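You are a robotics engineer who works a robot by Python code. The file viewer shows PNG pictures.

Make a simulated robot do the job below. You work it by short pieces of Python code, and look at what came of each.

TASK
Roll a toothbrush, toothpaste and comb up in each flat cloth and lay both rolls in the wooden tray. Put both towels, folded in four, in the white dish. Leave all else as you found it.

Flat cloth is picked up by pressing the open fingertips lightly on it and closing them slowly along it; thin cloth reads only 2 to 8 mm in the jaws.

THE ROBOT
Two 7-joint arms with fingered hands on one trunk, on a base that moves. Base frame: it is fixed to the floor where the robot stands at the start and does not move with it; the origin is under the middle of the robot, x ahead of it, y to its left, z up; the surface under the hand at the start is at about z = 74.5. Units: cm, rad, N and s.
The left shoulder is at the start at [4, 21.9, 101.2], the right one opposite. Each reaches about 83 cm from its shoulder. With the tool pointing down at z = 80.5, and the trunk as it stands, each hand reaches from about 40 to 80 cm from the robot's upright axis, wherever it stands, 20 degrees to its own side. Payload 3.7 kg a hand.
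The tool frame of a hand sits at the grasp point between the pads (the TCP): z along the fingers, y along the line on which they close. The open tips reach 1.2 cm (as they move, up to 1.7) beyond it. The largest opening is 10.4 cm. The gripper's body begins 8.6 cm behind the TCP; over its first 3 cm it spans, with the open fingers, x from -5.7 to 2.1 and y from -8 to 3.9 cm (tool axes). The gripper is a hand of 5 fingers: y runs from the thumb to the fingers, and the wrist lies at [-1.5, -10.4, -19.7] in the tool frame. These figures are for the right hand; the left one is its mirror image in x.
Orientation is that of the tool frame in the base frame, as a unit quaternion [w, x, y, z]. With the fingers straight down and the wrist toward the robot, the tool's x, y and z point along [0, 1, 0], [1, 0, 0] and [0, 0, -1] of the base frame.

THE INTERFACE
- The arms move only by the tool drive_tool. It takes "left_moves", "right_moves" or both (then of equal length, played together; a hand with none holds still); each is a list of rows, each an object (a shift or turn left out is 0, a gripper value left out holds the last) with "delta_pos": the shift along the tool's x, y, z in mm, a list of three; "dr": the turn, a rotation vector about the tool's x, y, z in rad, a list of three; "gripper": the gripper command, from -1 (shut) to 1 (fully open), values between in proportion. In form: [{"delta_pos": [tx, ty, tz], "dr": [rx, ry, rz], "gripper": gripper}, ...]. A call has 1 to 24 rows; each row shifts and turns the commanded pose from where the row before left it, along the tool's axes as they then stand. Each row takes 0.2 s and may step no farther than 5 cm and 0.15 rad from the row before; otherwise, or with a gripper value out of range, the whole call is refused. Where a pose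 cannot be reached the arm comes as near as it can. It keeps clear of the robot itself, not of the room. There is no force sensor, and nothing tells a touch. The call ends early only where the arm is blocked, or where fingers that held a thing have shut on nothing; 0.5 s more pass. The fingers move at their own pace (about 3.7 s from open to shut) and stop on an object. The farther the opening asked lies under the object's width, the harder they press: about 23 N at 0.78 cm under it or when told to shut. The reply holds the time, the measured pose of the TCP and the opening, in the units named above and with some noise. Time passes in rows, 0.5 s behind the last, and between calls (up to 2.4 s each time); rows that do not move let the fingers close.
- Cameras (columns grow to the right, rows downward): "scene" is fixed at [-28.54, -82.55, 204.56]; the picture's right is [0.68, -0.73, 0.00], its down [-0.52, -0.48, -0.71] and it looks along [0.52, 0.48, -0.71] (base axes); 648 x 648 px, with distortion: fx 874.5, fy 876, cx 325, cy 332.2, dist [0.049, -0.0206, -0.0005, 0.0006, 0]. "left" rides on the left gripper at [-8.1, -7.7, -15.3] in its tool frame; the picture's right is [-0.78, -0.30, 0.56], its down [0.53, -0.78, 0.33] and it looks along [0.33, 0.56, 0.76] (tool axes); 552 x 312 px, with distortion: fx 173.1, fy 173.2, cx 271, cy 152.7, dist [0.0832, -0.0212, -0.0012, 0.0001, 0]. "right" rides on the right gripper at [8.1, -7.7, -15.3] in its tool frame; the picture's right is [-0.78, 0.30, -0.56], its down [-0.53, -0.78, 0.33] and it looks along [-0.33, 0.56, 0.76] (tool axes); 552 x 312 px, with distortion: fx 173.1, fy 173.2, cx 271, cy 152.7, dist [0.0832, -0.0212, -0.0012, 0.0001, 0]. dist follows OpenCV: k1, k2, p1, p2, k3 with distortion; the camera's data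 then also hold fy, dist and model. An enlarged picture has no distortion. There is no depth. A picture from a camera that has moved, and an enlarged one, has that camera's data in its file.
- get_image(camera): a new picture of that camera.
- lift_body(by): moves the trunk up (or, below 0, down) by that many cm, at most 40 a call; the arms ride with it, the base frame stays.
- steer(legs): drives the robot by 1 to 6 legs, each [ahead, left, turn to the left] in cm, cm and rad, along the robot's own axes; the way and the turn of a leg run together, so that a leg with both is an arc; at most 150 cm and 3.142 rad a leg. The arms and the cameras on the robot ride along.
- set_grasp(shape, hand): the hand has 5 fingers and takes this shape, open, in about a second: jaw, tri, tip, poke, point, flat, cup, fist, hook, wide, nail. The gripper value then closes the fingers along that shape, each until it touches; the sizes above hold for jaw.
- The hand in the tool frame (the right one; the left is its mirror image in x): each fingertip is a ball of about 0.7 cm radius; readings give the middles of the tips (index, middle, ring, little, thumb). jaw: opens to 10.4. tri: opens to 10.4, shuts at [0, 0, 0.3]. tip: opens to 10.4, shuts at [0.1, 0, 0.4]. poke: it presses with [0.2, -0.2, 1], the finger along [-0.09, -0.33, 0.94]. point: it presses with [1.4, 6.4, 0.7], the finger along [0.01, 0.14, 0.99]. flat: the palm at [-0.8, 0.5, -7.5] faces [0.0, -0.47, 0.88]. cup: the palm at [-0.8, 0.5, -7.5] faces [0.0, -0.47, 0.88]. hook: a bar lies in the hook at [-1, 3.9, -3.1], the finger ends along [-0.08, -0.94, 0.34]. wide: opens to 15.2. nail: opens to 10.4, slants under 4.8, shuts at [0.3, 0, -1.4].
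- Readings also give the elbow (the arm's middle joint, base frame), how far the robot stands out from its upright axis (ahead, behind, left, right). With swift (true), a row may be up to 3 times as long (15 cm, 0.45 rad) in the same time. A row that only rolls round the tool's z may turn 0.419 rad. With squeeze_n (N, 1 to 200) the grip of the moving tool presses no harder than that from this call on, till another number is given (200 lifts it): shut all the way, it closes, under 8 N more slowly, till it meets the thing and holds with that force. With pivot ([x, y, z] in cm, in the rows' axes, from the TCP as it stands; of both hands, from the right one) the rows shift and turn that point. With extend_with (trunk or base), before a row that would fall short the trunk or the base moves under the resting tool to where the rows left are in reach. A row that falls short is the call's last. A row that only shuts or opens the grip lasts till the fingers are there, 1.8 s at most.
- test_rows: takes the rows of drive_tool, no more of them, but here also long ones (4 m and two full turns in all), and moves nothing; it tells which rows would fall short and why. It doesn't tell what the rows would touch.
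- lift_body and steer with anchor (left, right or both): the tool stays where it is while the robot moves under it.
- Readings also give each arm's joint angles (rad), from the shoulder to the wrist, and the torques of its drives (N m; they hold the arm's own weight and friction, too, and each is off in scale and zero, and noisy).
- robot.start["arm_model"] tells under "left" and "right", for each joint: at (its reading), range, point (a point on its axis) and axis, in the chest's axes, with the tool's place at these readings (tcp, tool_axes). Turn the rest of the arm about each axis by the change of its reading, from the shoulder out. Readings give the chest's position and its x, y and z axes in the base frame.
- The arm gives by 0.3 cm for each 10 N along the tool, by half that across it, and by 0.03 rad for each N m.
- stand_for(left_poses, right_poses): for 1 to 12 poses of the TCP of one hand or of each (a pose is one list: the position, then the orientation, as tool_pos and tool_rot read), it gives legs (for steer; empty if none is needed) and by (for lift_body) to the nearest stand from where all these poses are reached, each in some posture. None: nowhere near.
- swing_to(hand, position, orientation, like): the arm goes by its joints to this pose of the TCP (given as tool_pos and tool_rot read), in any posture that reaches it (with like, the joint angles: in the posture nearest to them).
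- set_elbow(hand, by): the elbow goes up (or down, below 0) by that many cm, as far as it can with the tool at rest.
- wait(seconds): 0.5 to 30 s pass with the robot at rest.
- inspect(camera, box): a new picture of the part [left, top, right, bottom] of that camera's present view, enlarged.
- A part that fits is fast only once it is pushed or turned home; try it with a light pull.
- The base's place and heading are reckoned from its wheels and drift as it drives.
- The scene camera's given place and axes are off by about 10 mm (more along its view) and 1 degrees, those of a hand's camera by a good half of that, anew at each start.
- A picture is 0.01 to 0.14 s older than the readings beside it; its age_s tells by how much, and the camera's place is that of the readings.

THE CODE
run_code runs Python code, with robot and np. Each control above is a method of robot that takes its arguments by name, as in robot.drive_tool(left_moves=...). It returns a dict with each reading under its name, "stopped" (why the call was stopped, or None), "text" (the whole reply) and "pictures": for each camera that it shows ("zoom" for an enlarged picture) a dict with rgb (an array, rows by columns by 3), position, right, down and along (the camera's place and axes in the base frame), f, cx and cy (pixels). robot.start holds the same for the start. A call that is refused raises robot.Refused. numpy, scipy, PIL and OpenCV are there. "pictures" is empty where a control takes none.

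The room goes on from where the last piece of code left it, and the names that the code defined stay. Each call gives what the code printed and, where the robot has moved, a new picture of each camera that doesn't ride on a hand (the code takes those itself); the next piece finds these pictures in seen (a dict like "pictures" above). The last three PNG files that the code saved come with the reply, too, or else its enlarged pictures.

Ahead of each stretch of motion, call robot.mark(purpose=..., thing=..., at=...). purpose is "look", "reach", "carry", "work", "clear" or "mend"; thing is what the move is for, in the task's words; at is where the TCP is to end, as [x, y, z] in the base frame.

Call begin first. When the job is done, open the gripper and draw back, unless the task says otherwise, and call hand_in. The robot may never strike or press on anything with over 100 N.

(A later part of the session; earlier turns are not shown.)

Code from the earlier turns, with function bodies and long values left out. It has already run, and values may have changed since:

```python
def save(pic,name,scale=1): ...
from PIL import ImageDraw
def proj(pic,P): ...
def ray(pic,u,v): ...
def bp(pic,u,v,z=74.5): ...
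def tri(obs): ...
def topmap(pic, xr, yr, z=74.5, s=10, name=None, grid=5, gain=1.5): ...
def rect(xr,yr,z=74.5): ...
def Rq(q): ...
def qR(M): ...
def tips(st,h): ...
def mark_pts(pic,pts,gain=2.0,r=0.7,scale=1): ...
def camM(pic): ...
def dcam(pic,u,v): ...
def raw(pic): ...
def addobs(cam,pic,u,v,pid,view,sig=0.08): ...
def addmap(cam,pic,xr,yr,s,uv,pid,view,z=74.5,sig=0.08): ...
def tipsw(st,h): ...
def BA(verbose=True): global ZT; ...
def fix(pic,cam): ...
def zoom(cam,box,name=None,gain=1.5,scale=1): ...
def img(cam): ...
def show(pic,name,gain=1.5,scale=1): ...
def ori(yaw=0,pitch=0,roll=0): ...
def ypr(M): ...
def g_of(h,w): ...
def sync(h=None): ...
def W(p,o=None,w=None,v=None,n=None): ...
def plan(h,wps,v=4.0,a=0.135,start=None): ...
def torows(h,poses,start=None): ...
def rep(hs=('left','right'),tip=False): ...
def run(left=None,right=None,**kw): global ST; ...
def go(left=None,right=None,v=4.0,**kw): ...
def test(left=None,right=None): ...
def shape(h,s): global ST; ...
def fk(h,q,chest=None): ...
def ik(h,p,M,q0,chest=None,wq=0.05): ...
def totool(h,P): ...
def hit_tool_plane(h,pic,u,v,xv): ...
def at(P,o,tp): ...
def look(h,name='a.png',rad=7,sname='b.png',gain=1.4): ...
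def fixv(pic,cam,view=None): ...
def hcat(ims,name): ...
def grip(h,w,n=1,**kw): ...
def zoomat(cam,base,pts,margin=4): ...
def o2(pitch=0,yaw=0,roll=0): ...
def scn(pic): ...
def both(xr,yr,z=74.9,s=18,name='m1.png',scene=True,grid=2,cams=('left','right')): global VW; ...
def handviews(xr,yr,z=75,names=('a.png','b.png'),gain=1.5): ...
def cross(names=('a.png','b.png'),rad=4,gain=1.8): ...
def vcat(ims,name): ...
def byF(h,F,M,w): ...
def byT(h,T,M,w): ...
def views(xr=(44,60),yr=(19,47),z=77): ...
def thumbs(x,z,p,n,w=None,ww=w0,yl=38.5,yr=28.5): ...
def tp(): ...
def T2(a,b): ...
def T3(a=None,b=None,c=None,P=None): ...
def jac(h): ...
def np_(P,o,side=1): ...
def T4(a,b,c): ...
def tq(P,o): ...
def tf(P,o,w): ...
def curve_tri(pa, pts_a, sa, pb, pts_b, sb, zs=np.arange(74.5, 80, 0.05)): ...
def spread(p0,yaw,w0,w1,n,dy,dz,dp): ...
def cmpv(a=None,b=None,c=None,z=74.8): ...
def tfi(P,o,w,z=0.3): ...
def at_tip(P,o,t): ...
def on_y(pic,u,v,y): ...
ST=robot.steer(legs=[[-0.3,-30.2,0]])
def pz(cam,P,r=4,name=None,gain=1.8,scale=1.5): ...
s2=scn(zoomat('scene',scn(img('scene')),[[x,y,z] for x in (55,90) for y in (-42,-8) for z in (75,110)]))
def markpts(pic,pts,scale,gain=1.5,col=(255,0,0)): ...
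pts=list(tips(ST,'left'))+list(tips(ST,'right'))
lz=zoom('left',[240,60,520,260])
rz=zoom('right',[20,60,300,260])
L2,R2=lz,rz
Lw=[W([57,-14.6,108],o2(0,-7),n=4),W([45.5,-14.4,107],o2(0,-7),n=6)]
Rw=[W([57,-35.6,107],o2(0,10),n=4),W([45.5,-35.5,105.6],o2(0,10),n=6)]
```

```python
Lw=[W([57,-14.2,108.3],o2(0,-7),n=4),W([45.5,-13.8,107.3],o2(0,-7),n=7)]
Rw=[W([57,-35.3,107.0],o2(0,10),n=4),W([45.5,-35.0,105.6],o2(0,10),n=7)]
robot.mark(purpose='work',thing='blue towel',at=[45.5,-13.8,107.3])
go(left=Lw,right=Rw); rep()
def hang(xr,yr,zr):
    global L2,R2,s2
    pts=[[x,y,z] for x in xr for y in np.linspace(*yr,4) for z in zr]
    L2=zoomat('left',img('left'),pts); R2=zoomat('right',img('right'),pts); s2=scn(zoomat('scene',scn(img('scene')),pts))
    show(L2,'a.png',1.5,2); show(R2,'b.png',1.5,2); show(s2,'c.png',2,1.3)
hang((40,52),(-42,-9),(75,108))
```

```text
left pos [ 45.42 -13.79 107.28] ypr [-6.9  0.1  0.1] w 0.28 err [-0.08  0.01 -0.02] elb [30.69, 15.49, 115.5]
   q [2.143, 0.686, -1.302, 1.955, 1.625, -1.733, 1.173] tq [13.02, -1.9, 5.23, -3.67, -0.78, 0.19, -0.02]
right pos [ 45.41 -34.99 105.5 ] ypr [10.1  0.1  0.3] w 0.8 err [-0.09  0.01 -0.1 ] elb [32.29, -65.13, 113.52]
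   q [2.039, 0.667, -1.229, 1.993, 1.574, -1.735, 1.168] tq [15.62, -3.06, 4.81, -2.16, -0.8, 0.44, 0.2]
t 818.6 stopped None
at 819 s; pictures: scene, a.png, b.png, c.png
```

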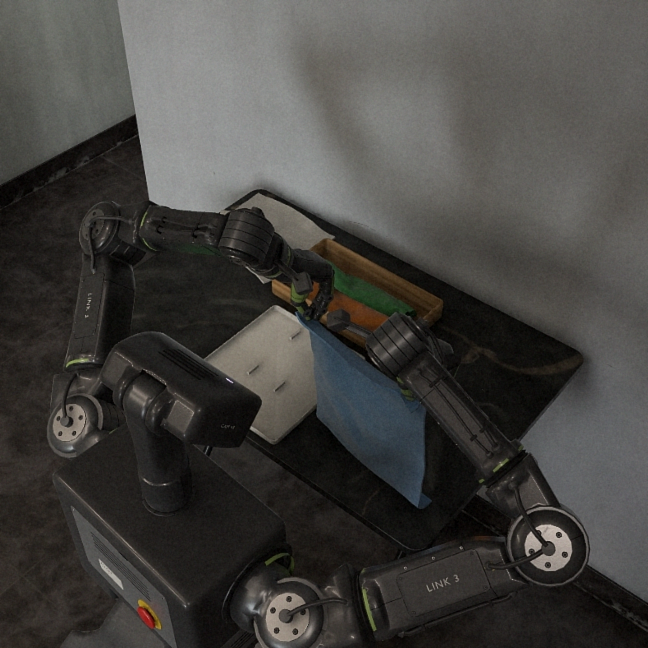

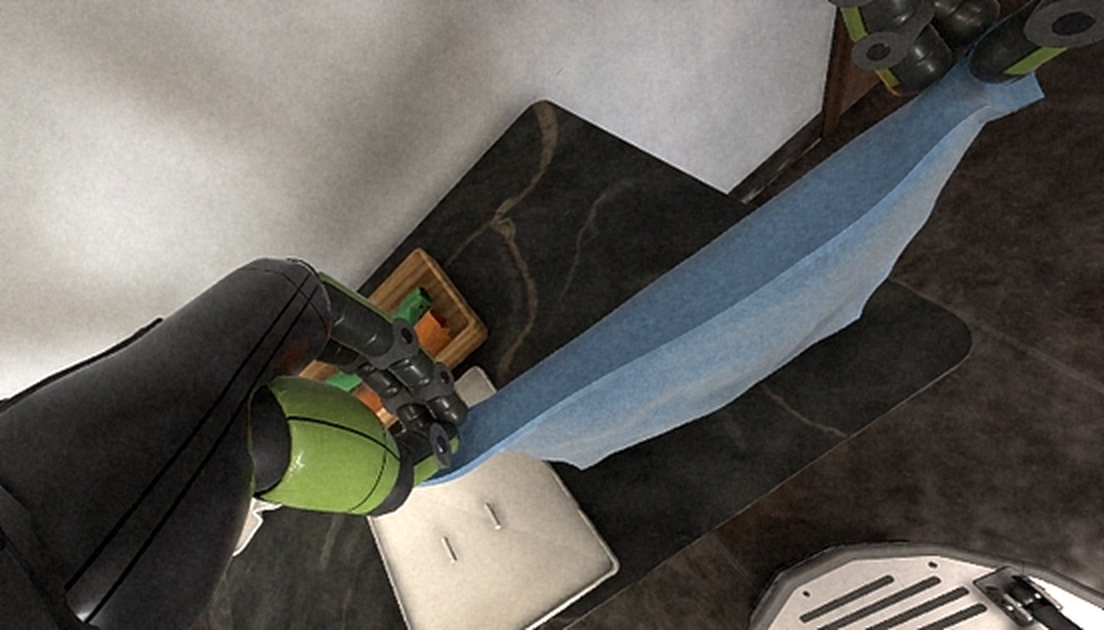

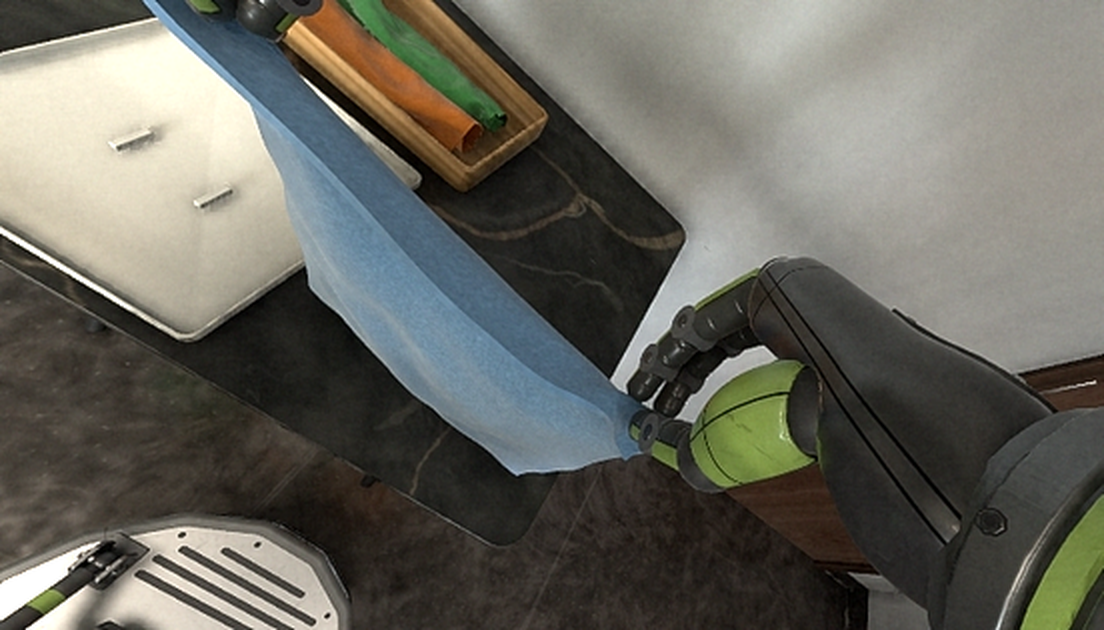

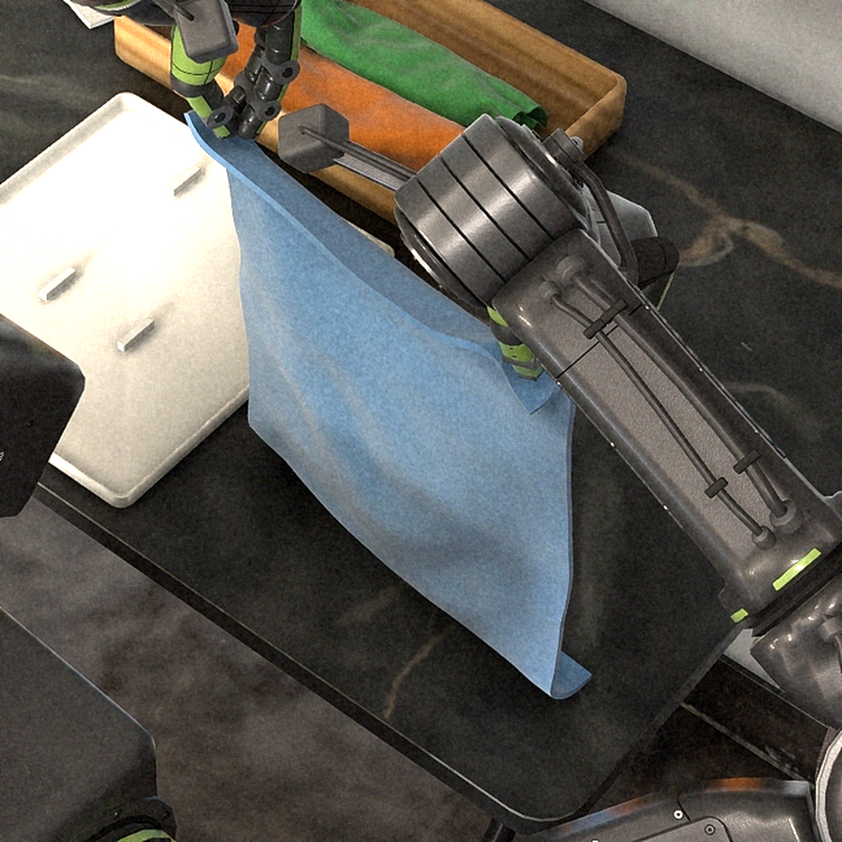

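```python
for c in [(592,675),(551,695),(250,424),(410,585)]: print(c,bp(s2,c[0]/1.3,c[1]/1.3,75.2).round(2))
print(T3((582,469),None,(250,424)),T3(None,(309,288),(250,424)))
print(T3((858,317),None,(551,695)),T3(None,(515,474),(551,695)))
print('TL',T3((415,485),None,(186,113)), T3(None,(143,0),(186,113)))
print('TR',T3((1043,95),None,(532,413)), T3(None,(625,459),(532,413)))
```

```text
(592, 675) [ 50.19 -37.84  75.2 ]
(551, 695) [ 47.47 -36.95  75.2 ]
(250, 424) [ 50.36 -10.4   75.2 ]
(410, 585) [ 47.81 -25.91  75.2 ]
(array([ 48.21, -12.58,  78.93]), array([0.15, 0.15])) (array([ 48.72, -11.99,  77.94]), array([0.06, 0.06]))
(array([ 46.13, -37.93,  77.81]), array([0.18, 0.18])) (array([ 46.74, -37.59,  76.8 ]), array([0.21, 0.21]))
TL (array([ 43.71, -11.99, 107.93]), array([0.21, 0.21])) (array([ 46.39,  -8.93, 103.23]), array([0.7, 0.7]))
TR (array([ 43.13, -36.11, 103.81]), array([0.09, 0.09])) (array([ 43.62, -35.87, 103.29]), array([0.19, 0.19]))
at 819 s; pictures: none, as the robot has not moved
```

```python
Lw=[W([45,-14.1,112.0],o2(0,-7),n=4)]
Rw=[W([45,-35.4,110.6],o2(0,10),n=4)]
robot.mark(purpose='work',thing='blue towel',at=[45,-14.1,112])
go(left=Lw,right=Rw); rep()
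hang((40,52),(-42,-9),(75,112))
```

```text
left pos [ 44.96 -14.08 111.98] ypr [-7.  -0.1  0.1] w 0.28 err [-0.04  0.02 -0.02] elb [30.4, 14.01, 117.7]
   q [2.217, 0.628, -1.264, 1.819, 1.677, -1.805, 1.112] tq [12.24, -1.0, 4.82, -3.7, -0.72, 0.24, -0.03]
right pos [ 44.94 -35.45 110.56] ypr [10.1  0.1  0.2] w 0.8 err [-0.06 -0.05 -0.04] elb [30.7, -64.4, 116.61]
   q [2.176, 0.644, -1.251, 1.861, 1.67, -1.763, 1.091] tq [15.59, -2.79, 4.72, -2.44, -0.61, 0.29, 0.21]
t 821.0 stopped None
at 824 s; pictures: scene, a.png, b.png, c.png
```

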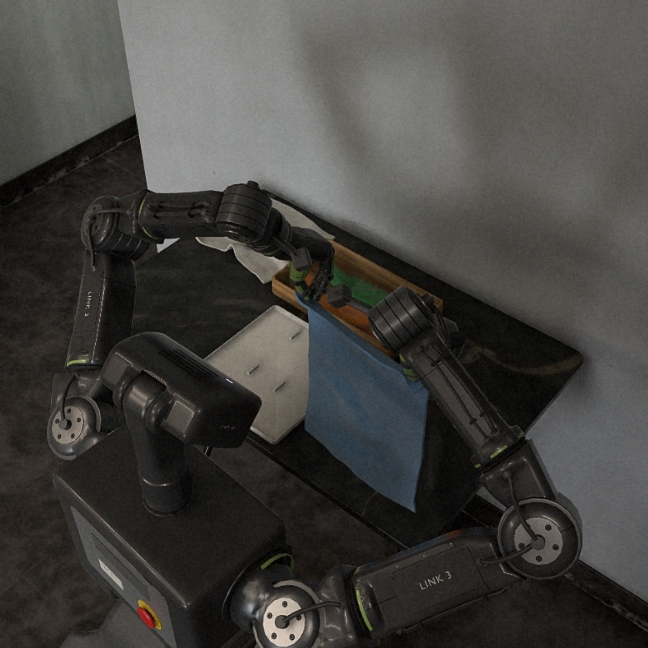

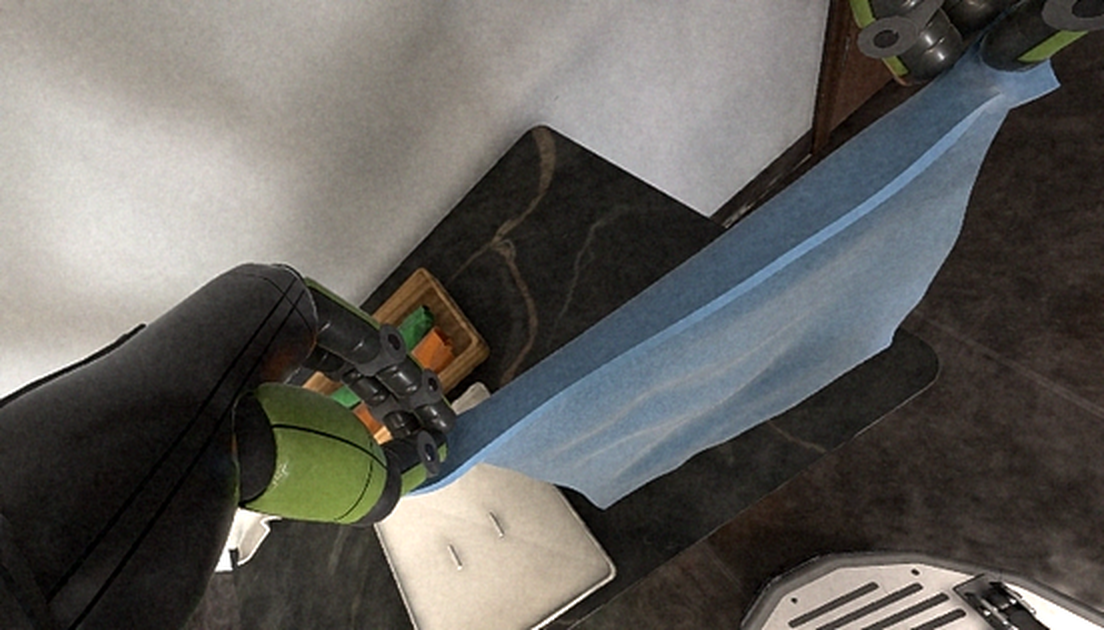

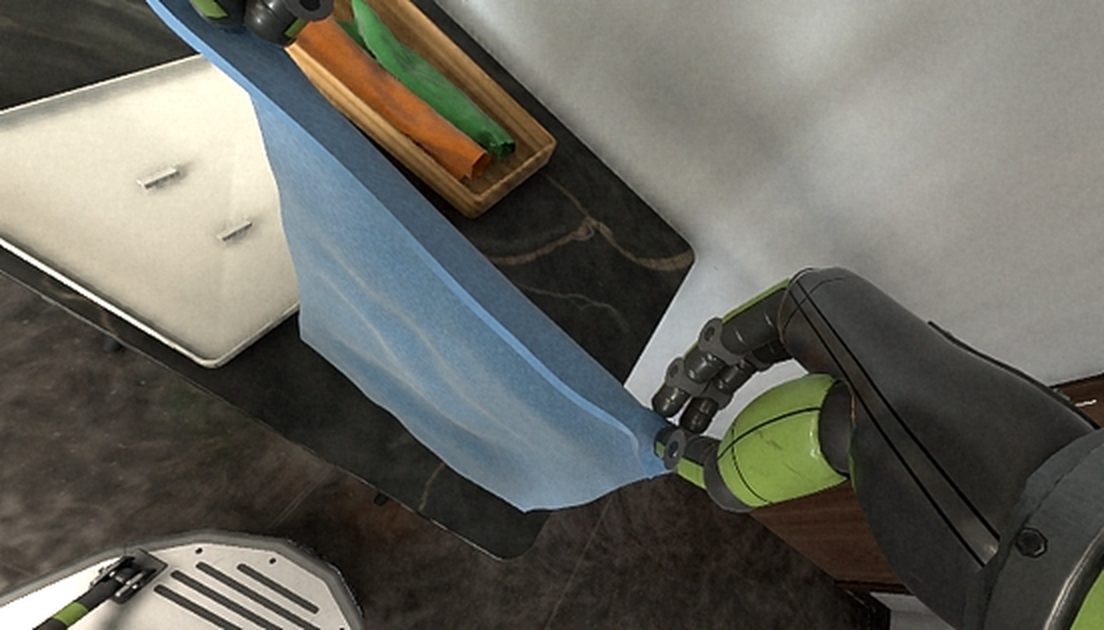

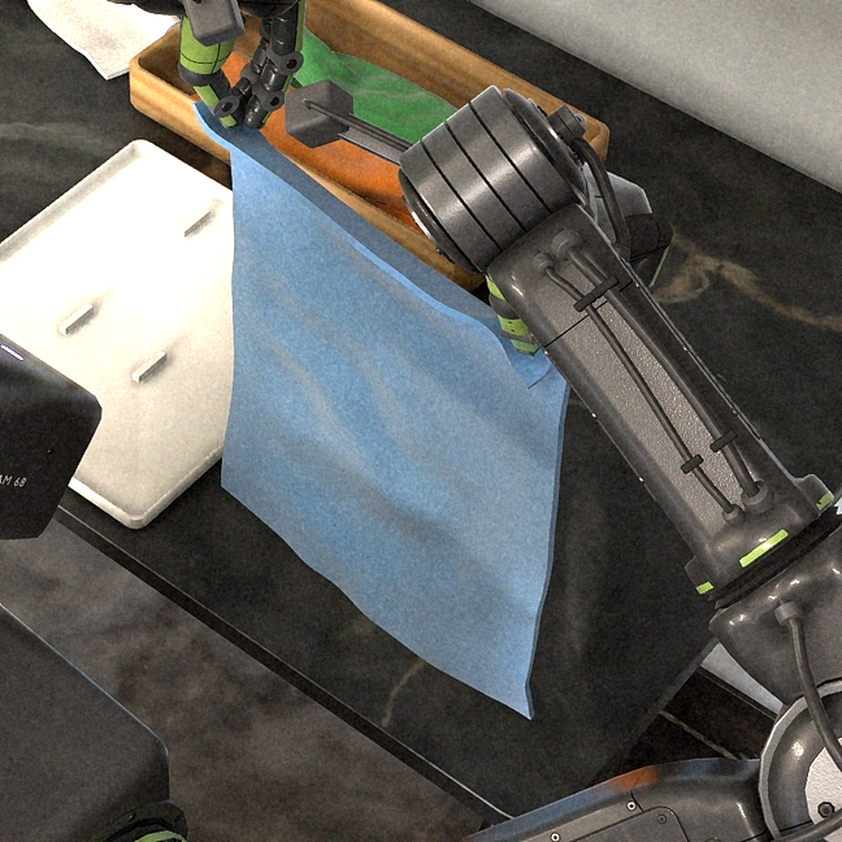

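```python
print('BL',T3((604,509),None,(221,486)),T3(None,(301,340),(221,486)))
print('BR',T3((891,343),None,(530,717)),T3(None,(525,511),(530,717)))
print('dish near-right corner',T3((614,574),None,(136,524)),T3(None,(216,364),(136,524)))
print('TL',T3((410,494),None,(195,103)))
print('TR',T3((1058,84),None,(530,388)), T3(None,(652,476),(530,388)))
hang((40,52),(-42,-9),(75,112))
```

```text
BL (array([ 44.93, -12.6 ,  78.18]), array([0.24, 0.24])) (array([ 45.96, -11.79,  76.42]), array([0.38, 0.38]))
BR (array([ 43.35, -39.16,  80.76]), array([0.18, 0.18])) (array([ 44.68, -38.69,  79.01]), array([0.51, 0.51]))
dish near-right corner (array([39.95, -9.42, 76.04]), array([0.06, 0.06])) (array([40.66, -8.94, 74.78]), array([0.28, 0.28]))
TL (array([ 42.56, -13.15, 113.68]), array([0.26, 0.26]))
TR (array([ 42.62, -36.61, 108.8 ]), array([0.1, 0.1])) (array([ 43.19, -36.37, 108.3 ]), array([0.26, 0.26]))
at 824 s; pictures: a.png, b.png, c.png
```

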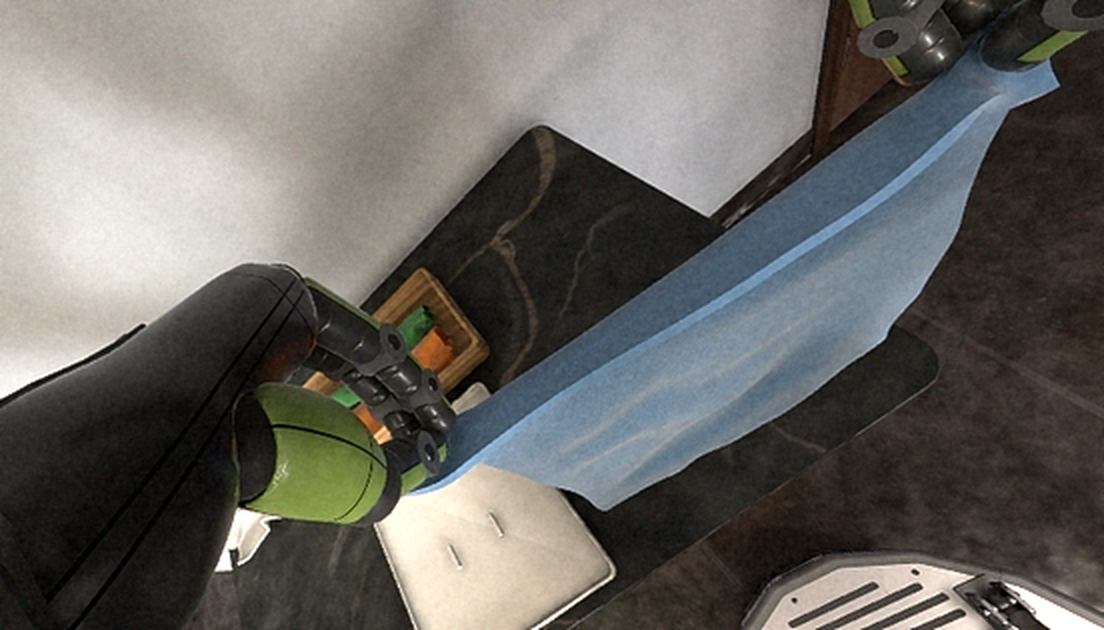

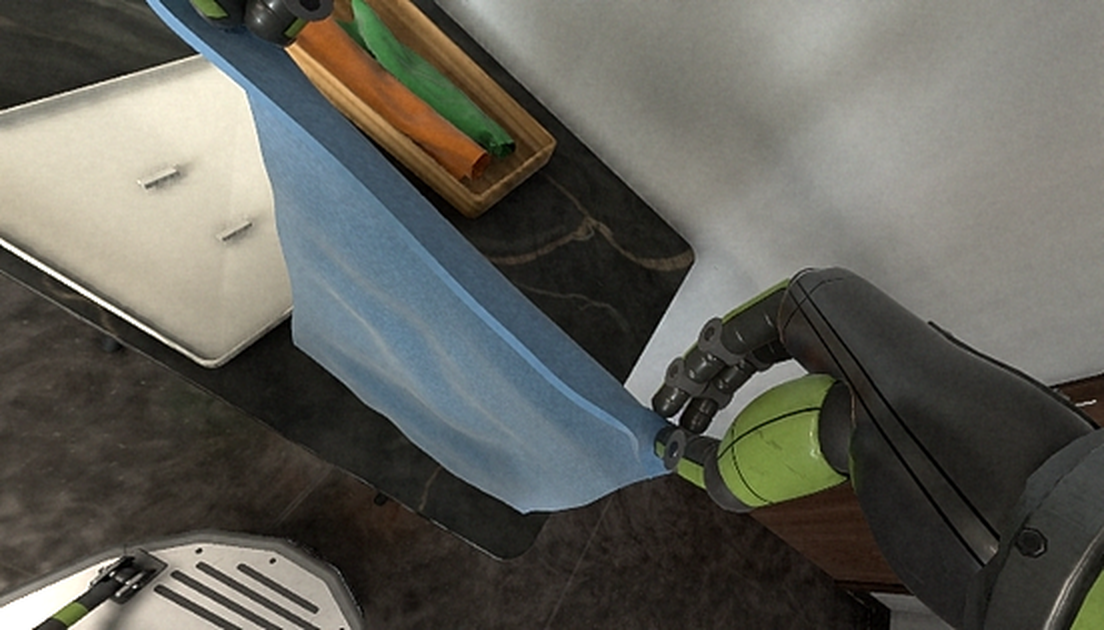

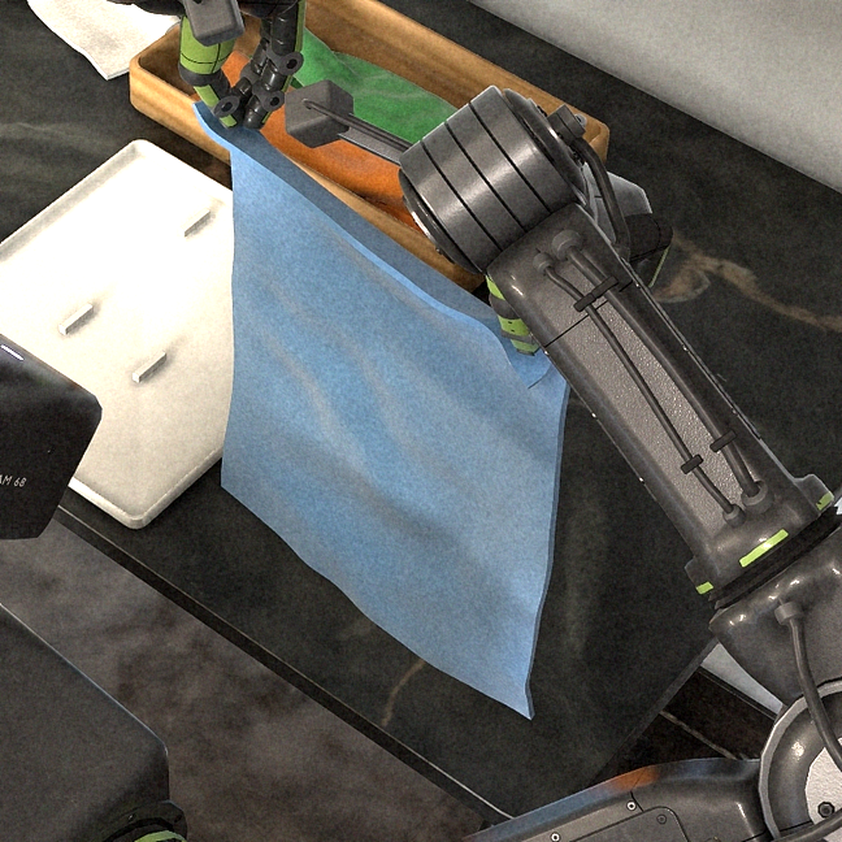

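```python
P=[(46.3,109.3,3),(50.5,107.2,3),(57,101.2,4),(65.3,92.7,6)]
Lw=[W([x,-14.0,z],o2(0,-7),n=n) for x,z,n in P]
Rw=[W([x,-35.3,z-2.6],o2(0,10),n=n) for x,z,n in P]
robot.mark(purpose='work',thing='blue towel',at=[65.3,-14,92.7])
go(left=Lw,right=Rw); rep()
hang((42,66),(-42,-9),(75,90))
```

```text
left pos [ 65.27 -14.01  92.58] ypr [-6.8  0.1 -0.1] w 0.28 err [-0.03 -0.01 -0.12] elb [37.01, 11.41, 107.2]
   q [1.785, 0.538, -1.522, 1.489, 1.257, -1.312, 0.874] tq [18.71, 0.22, 6.9, -1.64, -0.78, 0.38, -0.01]
right pos [ 65.21 -35.32  90.11] ypr [10.2 -0.   0.3] w 0.8 err [-0.09 -0.02  0.01] elb [37.11, -61.6, 105.4]
   q [1.723, 0.543, -1.508, 1.508, 1.225, -1.265, 0.84] tq [23.51, -0.16, 6.43, -0.15, -0.73, 0.56, 0.21]
t 827.7 stopped None
at 828 s; pictures: scene, a.png, b.png, c.png
```

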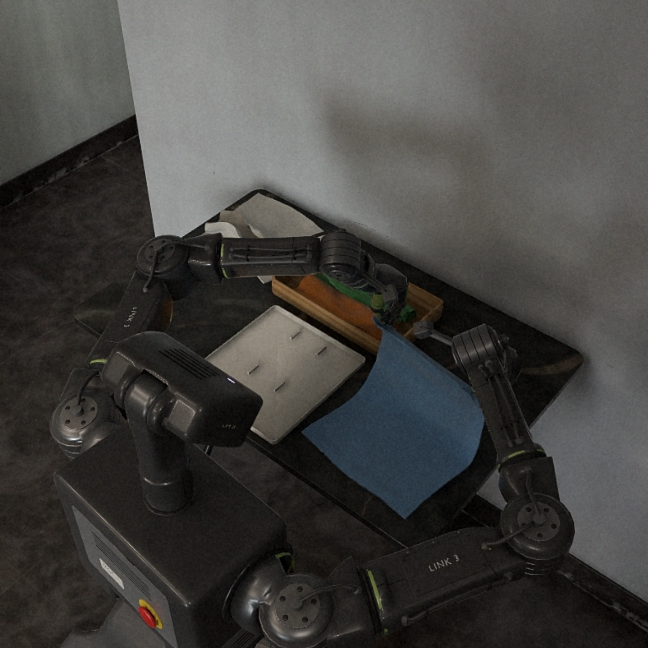

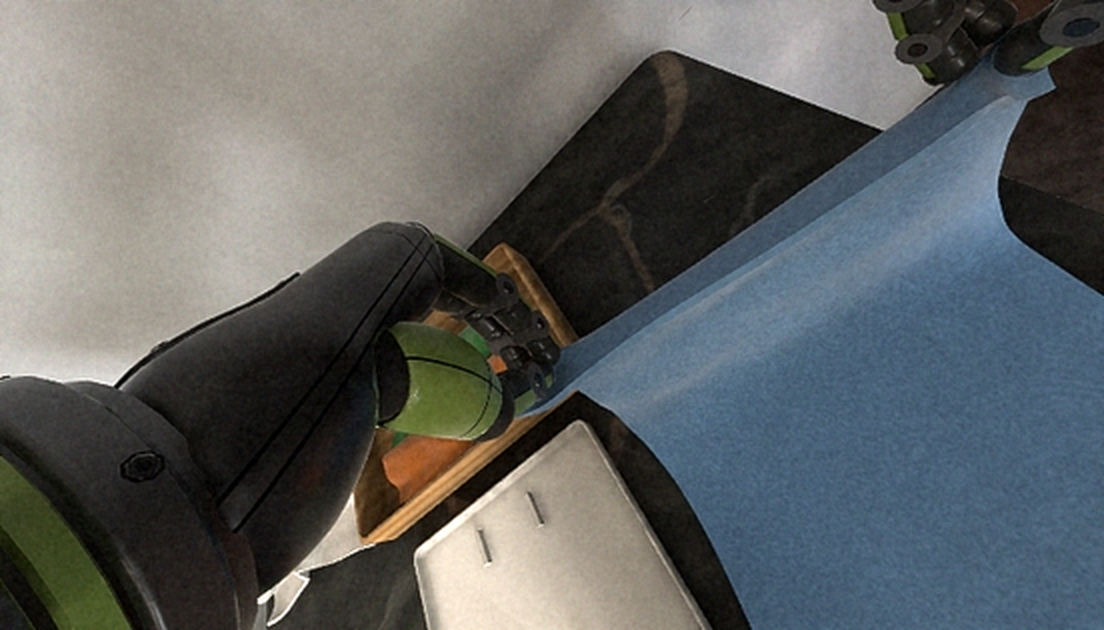

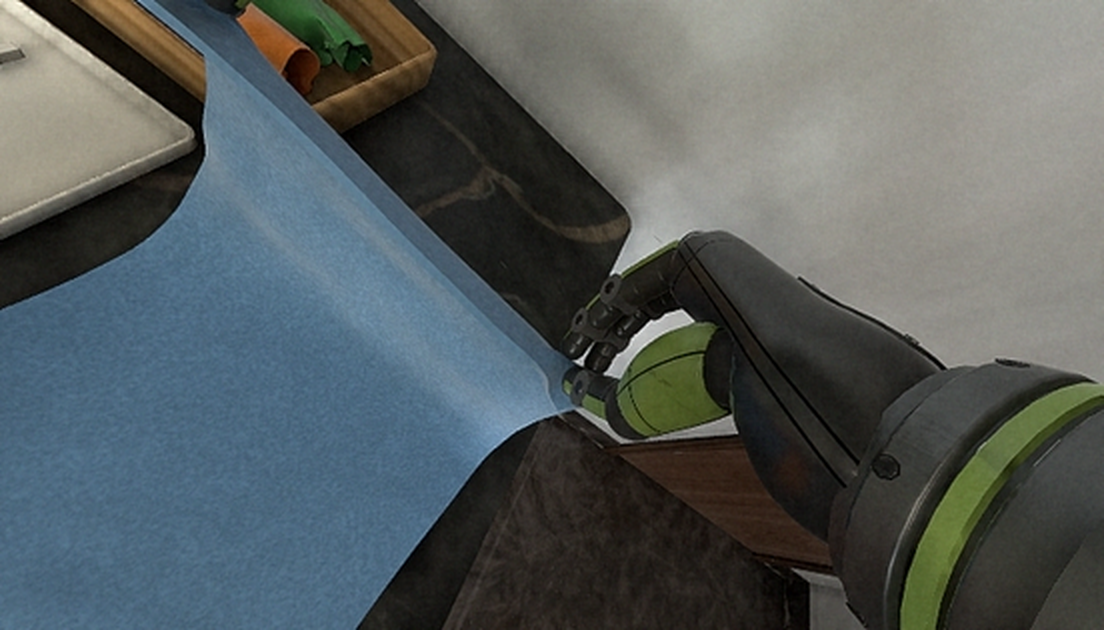

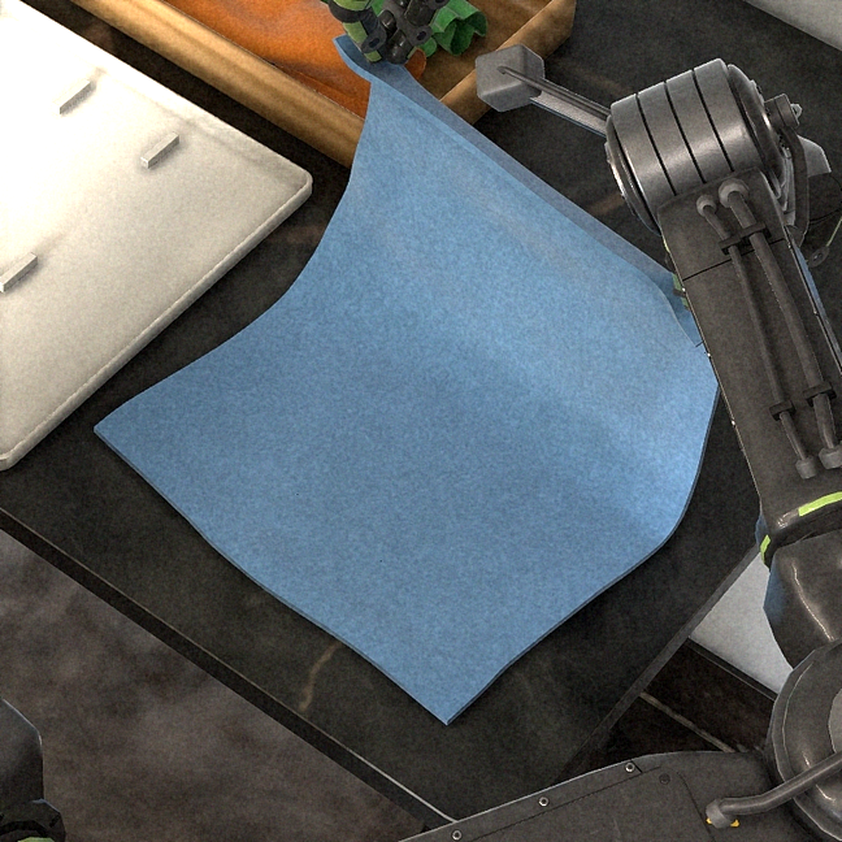

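```python
for c in [(95,429),(447,722),(230,565),(200,358),(280,300),(510,665),(660,548)]: print(c,bp(s2,c[0]/1.3,c[1]/1.3,75.2).round(2))
l=img('left');r=img('right')
hcat([topmap(fixv(l,'left'),(38,68),(-43,-6),75.2,16,grid=2,gain=1.6),topmap(fixv(r,'right'),(38,68),(-43,-6),75.2,16,grid=2,gain=1.6),topmap(s2,(38,68),(-43,-6),75.2,16,grid=2,gain=2)],'a.png')
PL=np.array(ST['left_tool_pos']);PR=np.array(ST['right_tool_pos'])
zl=pz('left',PL,5);zr=pz('right',PR,5);zlr=pz('left',PR,5);zrl=pz('right',PL,5)
hcat([zl[1],zrl[1]],'b.png');hcat([zr[1],zlr[1]],'c.png')
```

```text
(95, 429) [ 45.63 -10.94  75.2 ]
(447, 722) [ 44.21 -36.7   75.2 ]
(230, 565) [ 43.93 -22.34  75.2 ]
(200, 358) [ 53.26 -11.73  75.2 ]
(280, 300) [ 59.52 -12.16  75.2 ]
(510, 665) [ 49.05 -36.91  75.2 ]
(660, 548) [ 60.25 -38.16  75.2 ]
at 828 s; pictures: a.png, b.png, c.png
```

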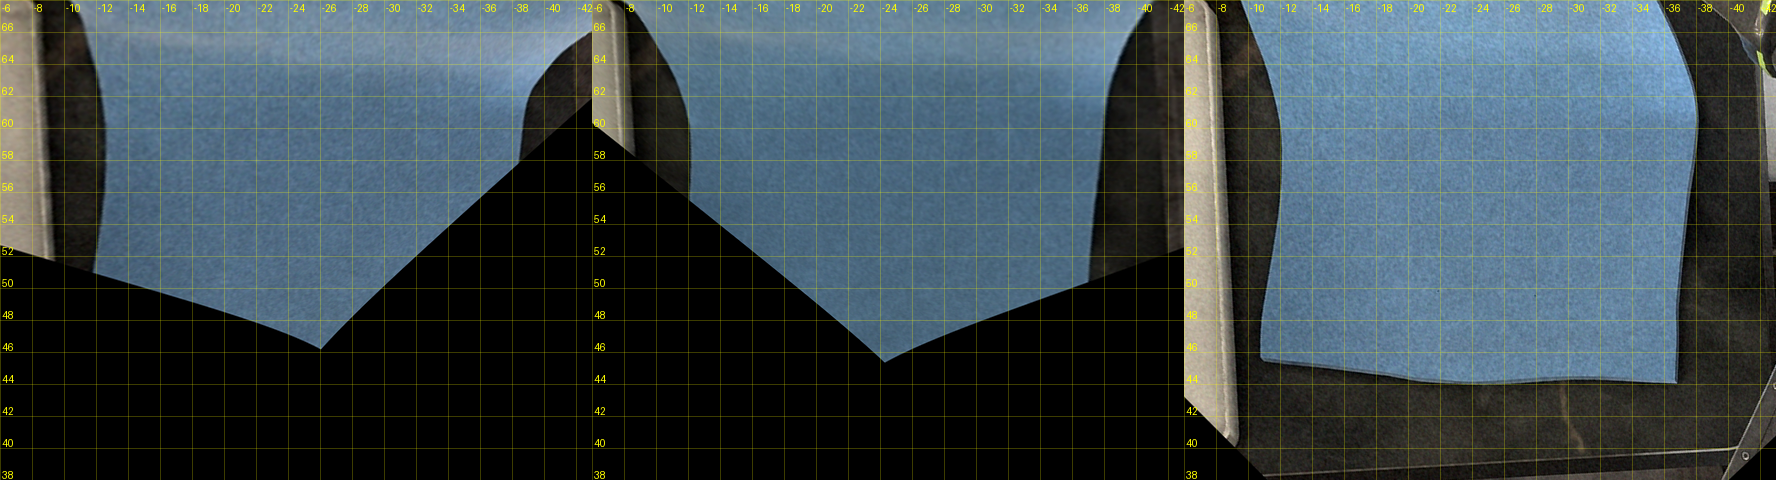

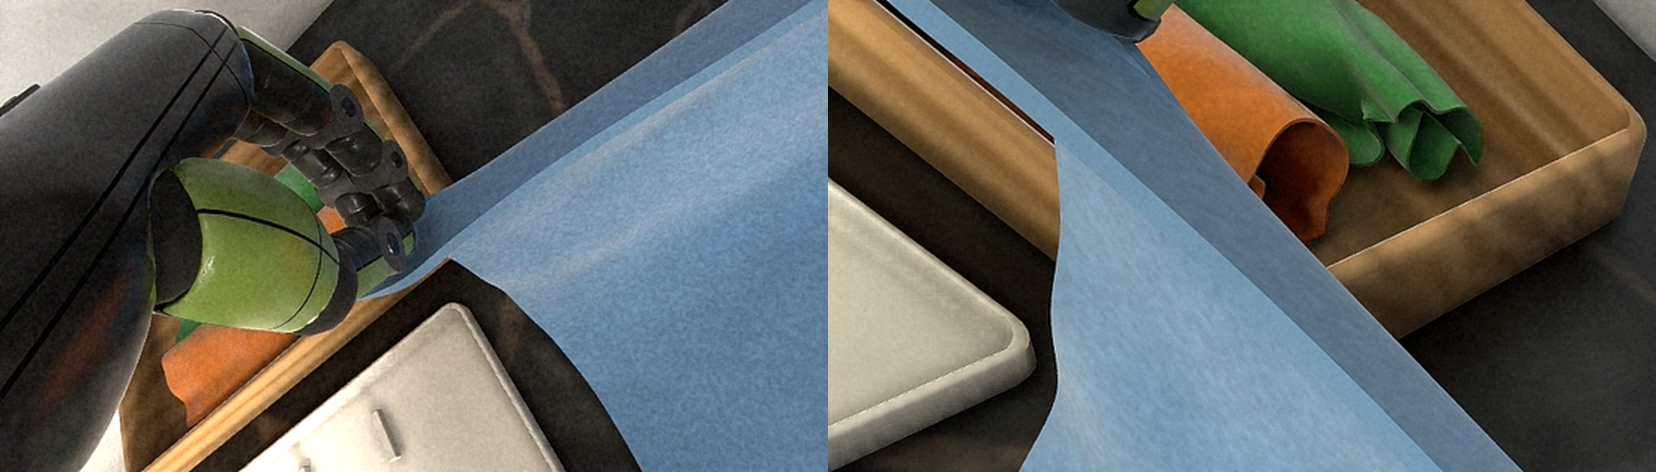

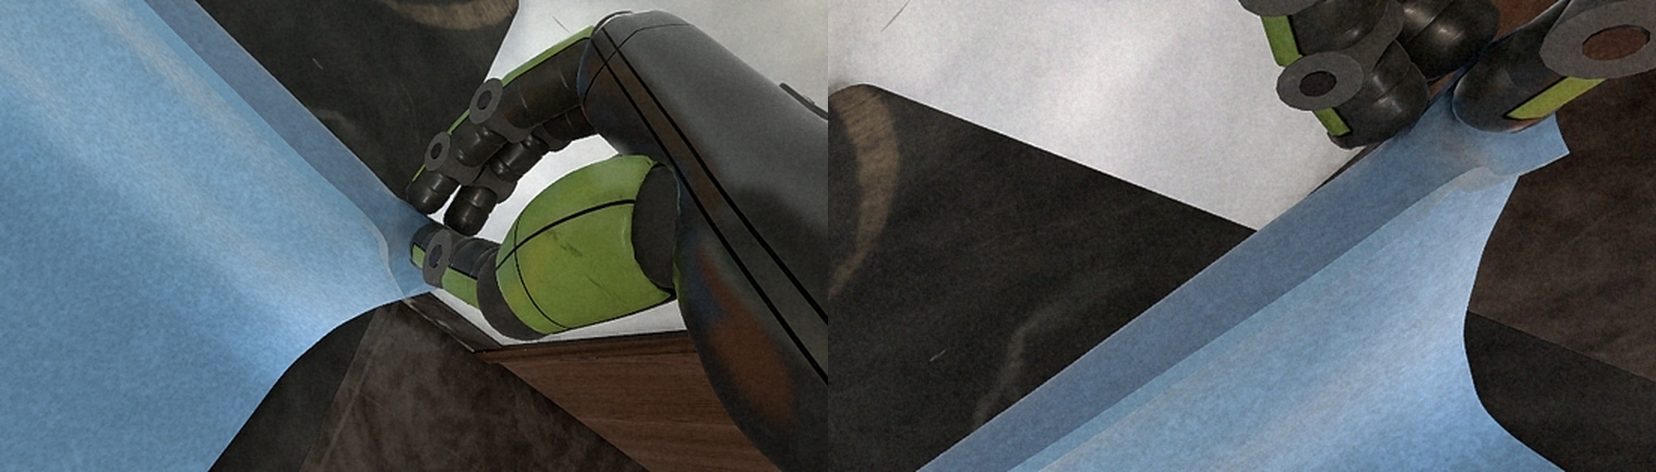

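```python
Lw=[W([57,-13.6,89.5],o2(0,-7),n=4),W([50.3,-13.2,83.3],o2(0,-7),n=4),W([47.8,-13.1,79.3],o2(0,-7),n=3)]
Rw=[W([57,-34.9,87.7],o2(0,10),n=4),W([50.1,-34.6,82.5],o2(0,10),n=4),W([47.4,-34.5,79.2],o2(0,10),n=3)]
robot.mark(purpose='work',thing='blue towel',at=[47.8,-13.1,79.3])
go(left=Lw,right=Rw); rep()
hang((42,66),(-40,-9),(75,79))
```

```text
left pos [ 47.76 -13.07  79.29] ypr [-6.6  0.   0. ] w 0.28 err [-0.04  0.03 -0.01] elb [32.69, 18.5, 101.1]
   q [1.581, 0.81, -1.658, 2.283, 0.883, -1.393, 1.44] tq [13.7, 0.13, 6.04, -0.93, -0.75, 0.02, -0.06]
right pos [ 47.44 -34.55  79.09] ypr [10.2  0.2  0.3] w 0.8 err [ 0.04 -0.05 -0.11] elb [33.9, -67.01, 100.4]
   q [1.552, 0.747, -1.63, 2.265, 0.88, -1.395, 1.415] tq [16.39, 0.22, 5.57, 0.63, -0.81, 0.14, 0.12]
t 831.5 stopped None
at 832 s; pictures: scene, a.png, b.png, c.png
```

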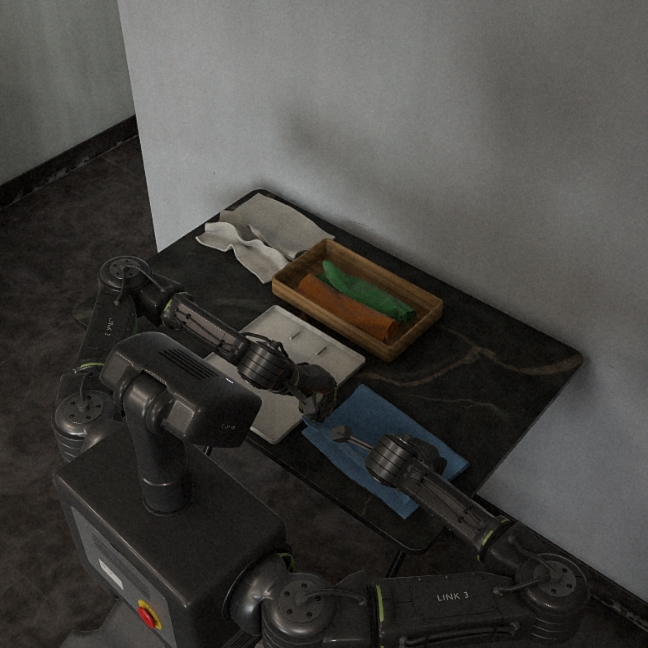

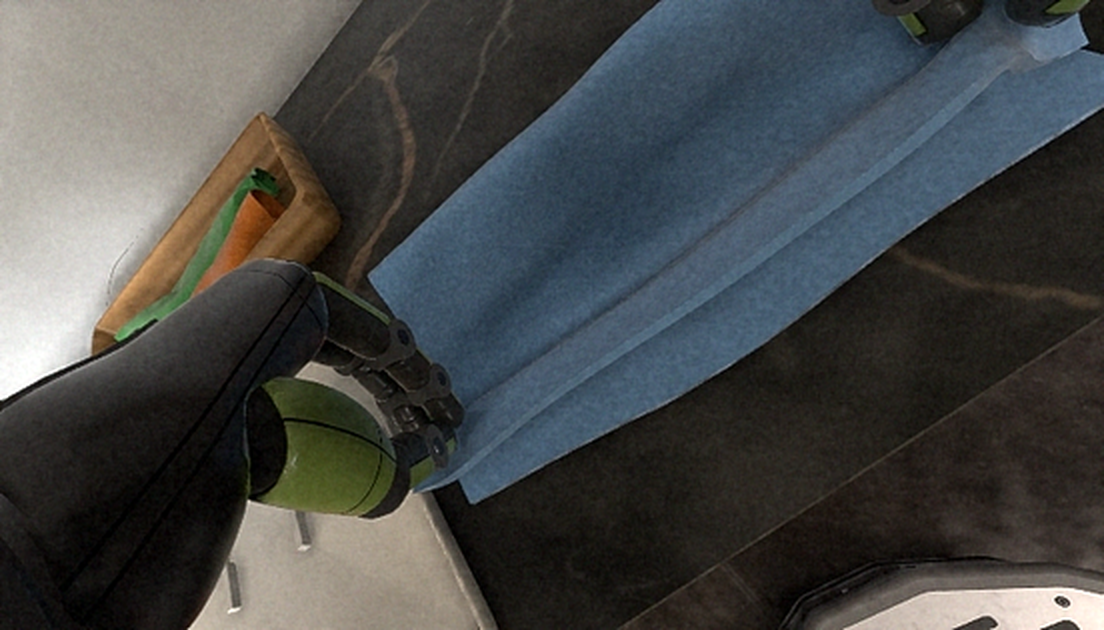

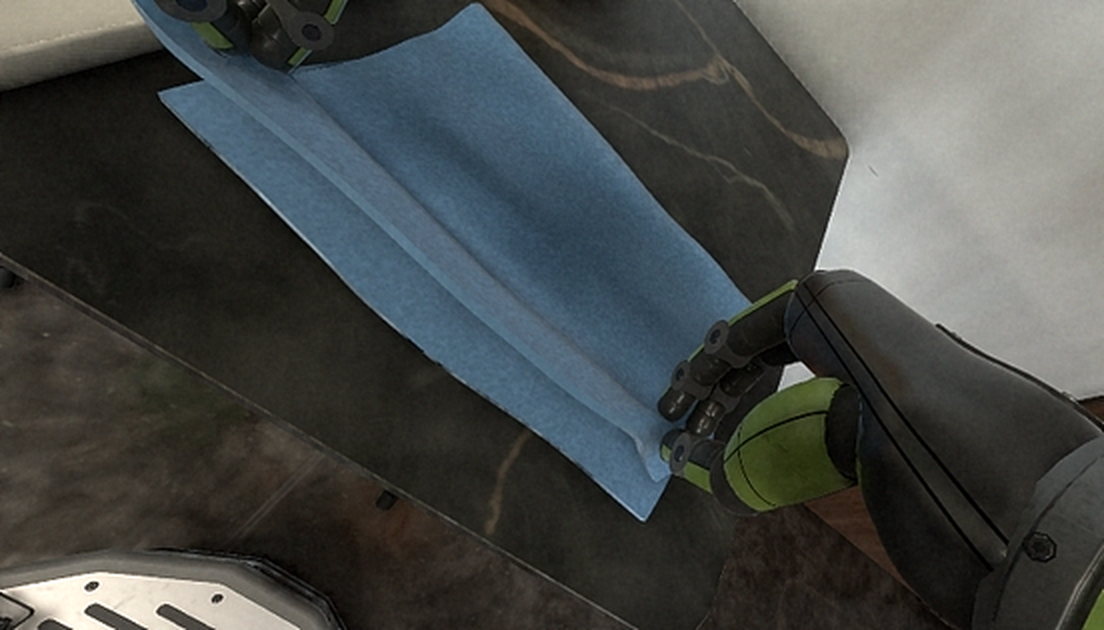

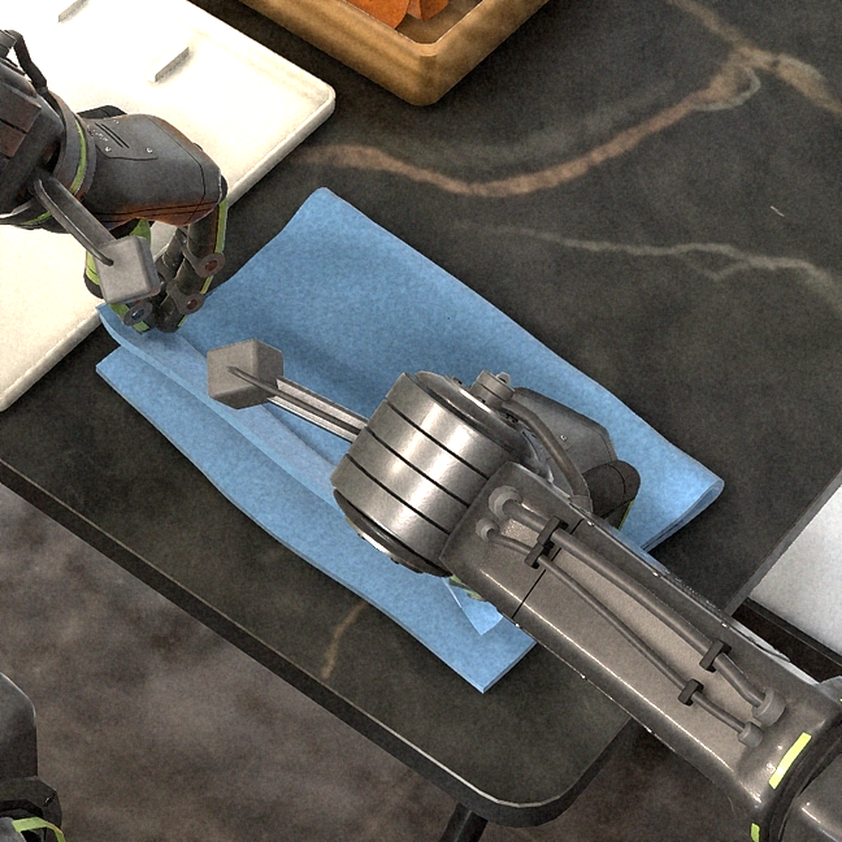

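```python
print('free L');cmpv((472,504),(158,94),(96,370),75.2)
print('free R');cmpv(None,(644,520),(484,691),75.2)
print('held R',T3((1088,42),None,(482,635)),T3(None,(657,482),(482,635)))
print('held L',T3((412,490),None,(98,307)))
print('edge mid'); 
pb=[(205,82),(300,162),(400,248),(500,330),(580,400),(635,440)]
pa=[(470,472),(560,400),(700,303),(800,228),(900,150),(1005,72)]
pc=[(115,338),(160,370),(220,415),(280,460),(335,510)]
print(curve_tri(R2,pb[:3],2,s2,pc,1.3,zs=np.arange(75,82,0.05)))
print('fold');cmpv((368,274),(476,3),(322,187),75.8); cmpv(None,None,(724,487),75.6)
```

```text
free L
[('L', array([ 45.79, -11.41,  75.2 ])), ('R', array([ 45.79, -11.25,  75.2 ])), ('S', array([ 45.51, -10.99,  75.2 ]))]
free R
[('R', array([ 44.66, -36.73,  75.2 ])), ('S', array([ 44.18, -36.78,  75.2 ]))]
held R (array([ 45.37, -35.65,  77.51]), array([0.2, 0.2])) (array([ 45.59, -35.48,  77.06]), array([0.16, 0.16]))
held L (array([48.04, -8.81, 75.82]), array([0.16, 0.16]))
edge mid
[[ 45.76 -13.98  78.45   0.  ]
 [ 45.85 -17.29  78.3    0.01]
 [ 45.78 -21.41  78.35   0.01]]
fold
[('L', array([ 62.98, -12.17,  75.8 ])), ('R', array([ 62.28, -11.33,  75.8 ])), ('S', array([ 61.96, -11.53,  75.8 ]))]
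[('S', array([ 60.77, -38.14,  75.6 ]))]
at 832 s; pictures: none, as the robot has not moved
```

```python
robot.mark(purpose='work',thing='blue towel',at=[47.2,-13.3,77.2])
go(left=[W([47.0,-13.3,78.2],n=2),W([47.2,-13.3,77.15],n=2)],right=[W([46.5,-34.9,78.1],n=2),W([46.8,-35.0,76.85],n=2)])
rep()
robot.mark(purpose='clear',thing='blue towel',at=[47.2,-13.3,81])
go(left=[W(None,w=2.4,n=4),W([47.2,-13.3,81.5],n=3)],right=[W(None,w=2.4,n=4),W([46.8,-35,81.2],n=3)])
rep()
hang((42,66),(-40,-9),(75,79))
```

```text
left pos [ 47.14 -13.33  77.15] ypr [-6.6  0.   0. ] w 0.28 err [-0.06 -0.03  0.  ] elb [32.88, 18.29, 100.2]
   q [1.55, 0.801, -1.705, 2.297, 0.813, -1.379, 1.485] tq [12.75, 0.8, 5.48, -0.7, -0.85, -0.05, -0.1]
right pos [ 46.78 -35.05  76.81] ypr [10.3  0.3  0.2] w 0.8 err [-0.02 -0.05 -0.04] elb [33.51, -67.51, 99.38]
   q [1.517, 0.766, -1.679, 2.285, 0.806, -1.367, 1.443] tq [16.99, 0.56, 5.59, 1.15, -0.8, -0.22, 0.19]
t 832.9 stopped None
left pos [ 47.23 -13.31  81.47] ypr [-6.6  0.   0. ] w 2.39 err [ 0.03 -0.01 -0.03] elb [32.7, 18.4, 102.29]
   q [1.632, 0.806, -1.623, 2.302, 0.956, -1.428, 1.436] tq [13.86, 0.08, 6.21, -1.41, -0.68, 0.17, -0.09]
right pos [ 46.78 -35.09  81.11] ypr [10.2  0.2  0.1] w 2.35 err [-0.02 -0.09 -0.09] elb [33.39, -67.61, 101.51]
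   q [1.599, 0.771, -1.6, 2.299, 0.946, -1.419, 1.405] tq [16.27, -1.42, 5.77, 0.14, -0.66, 0.26, 0.13]
t 835.5 stopped None
at 835 s; pictures: scene, a.png, b.png, c.png
```

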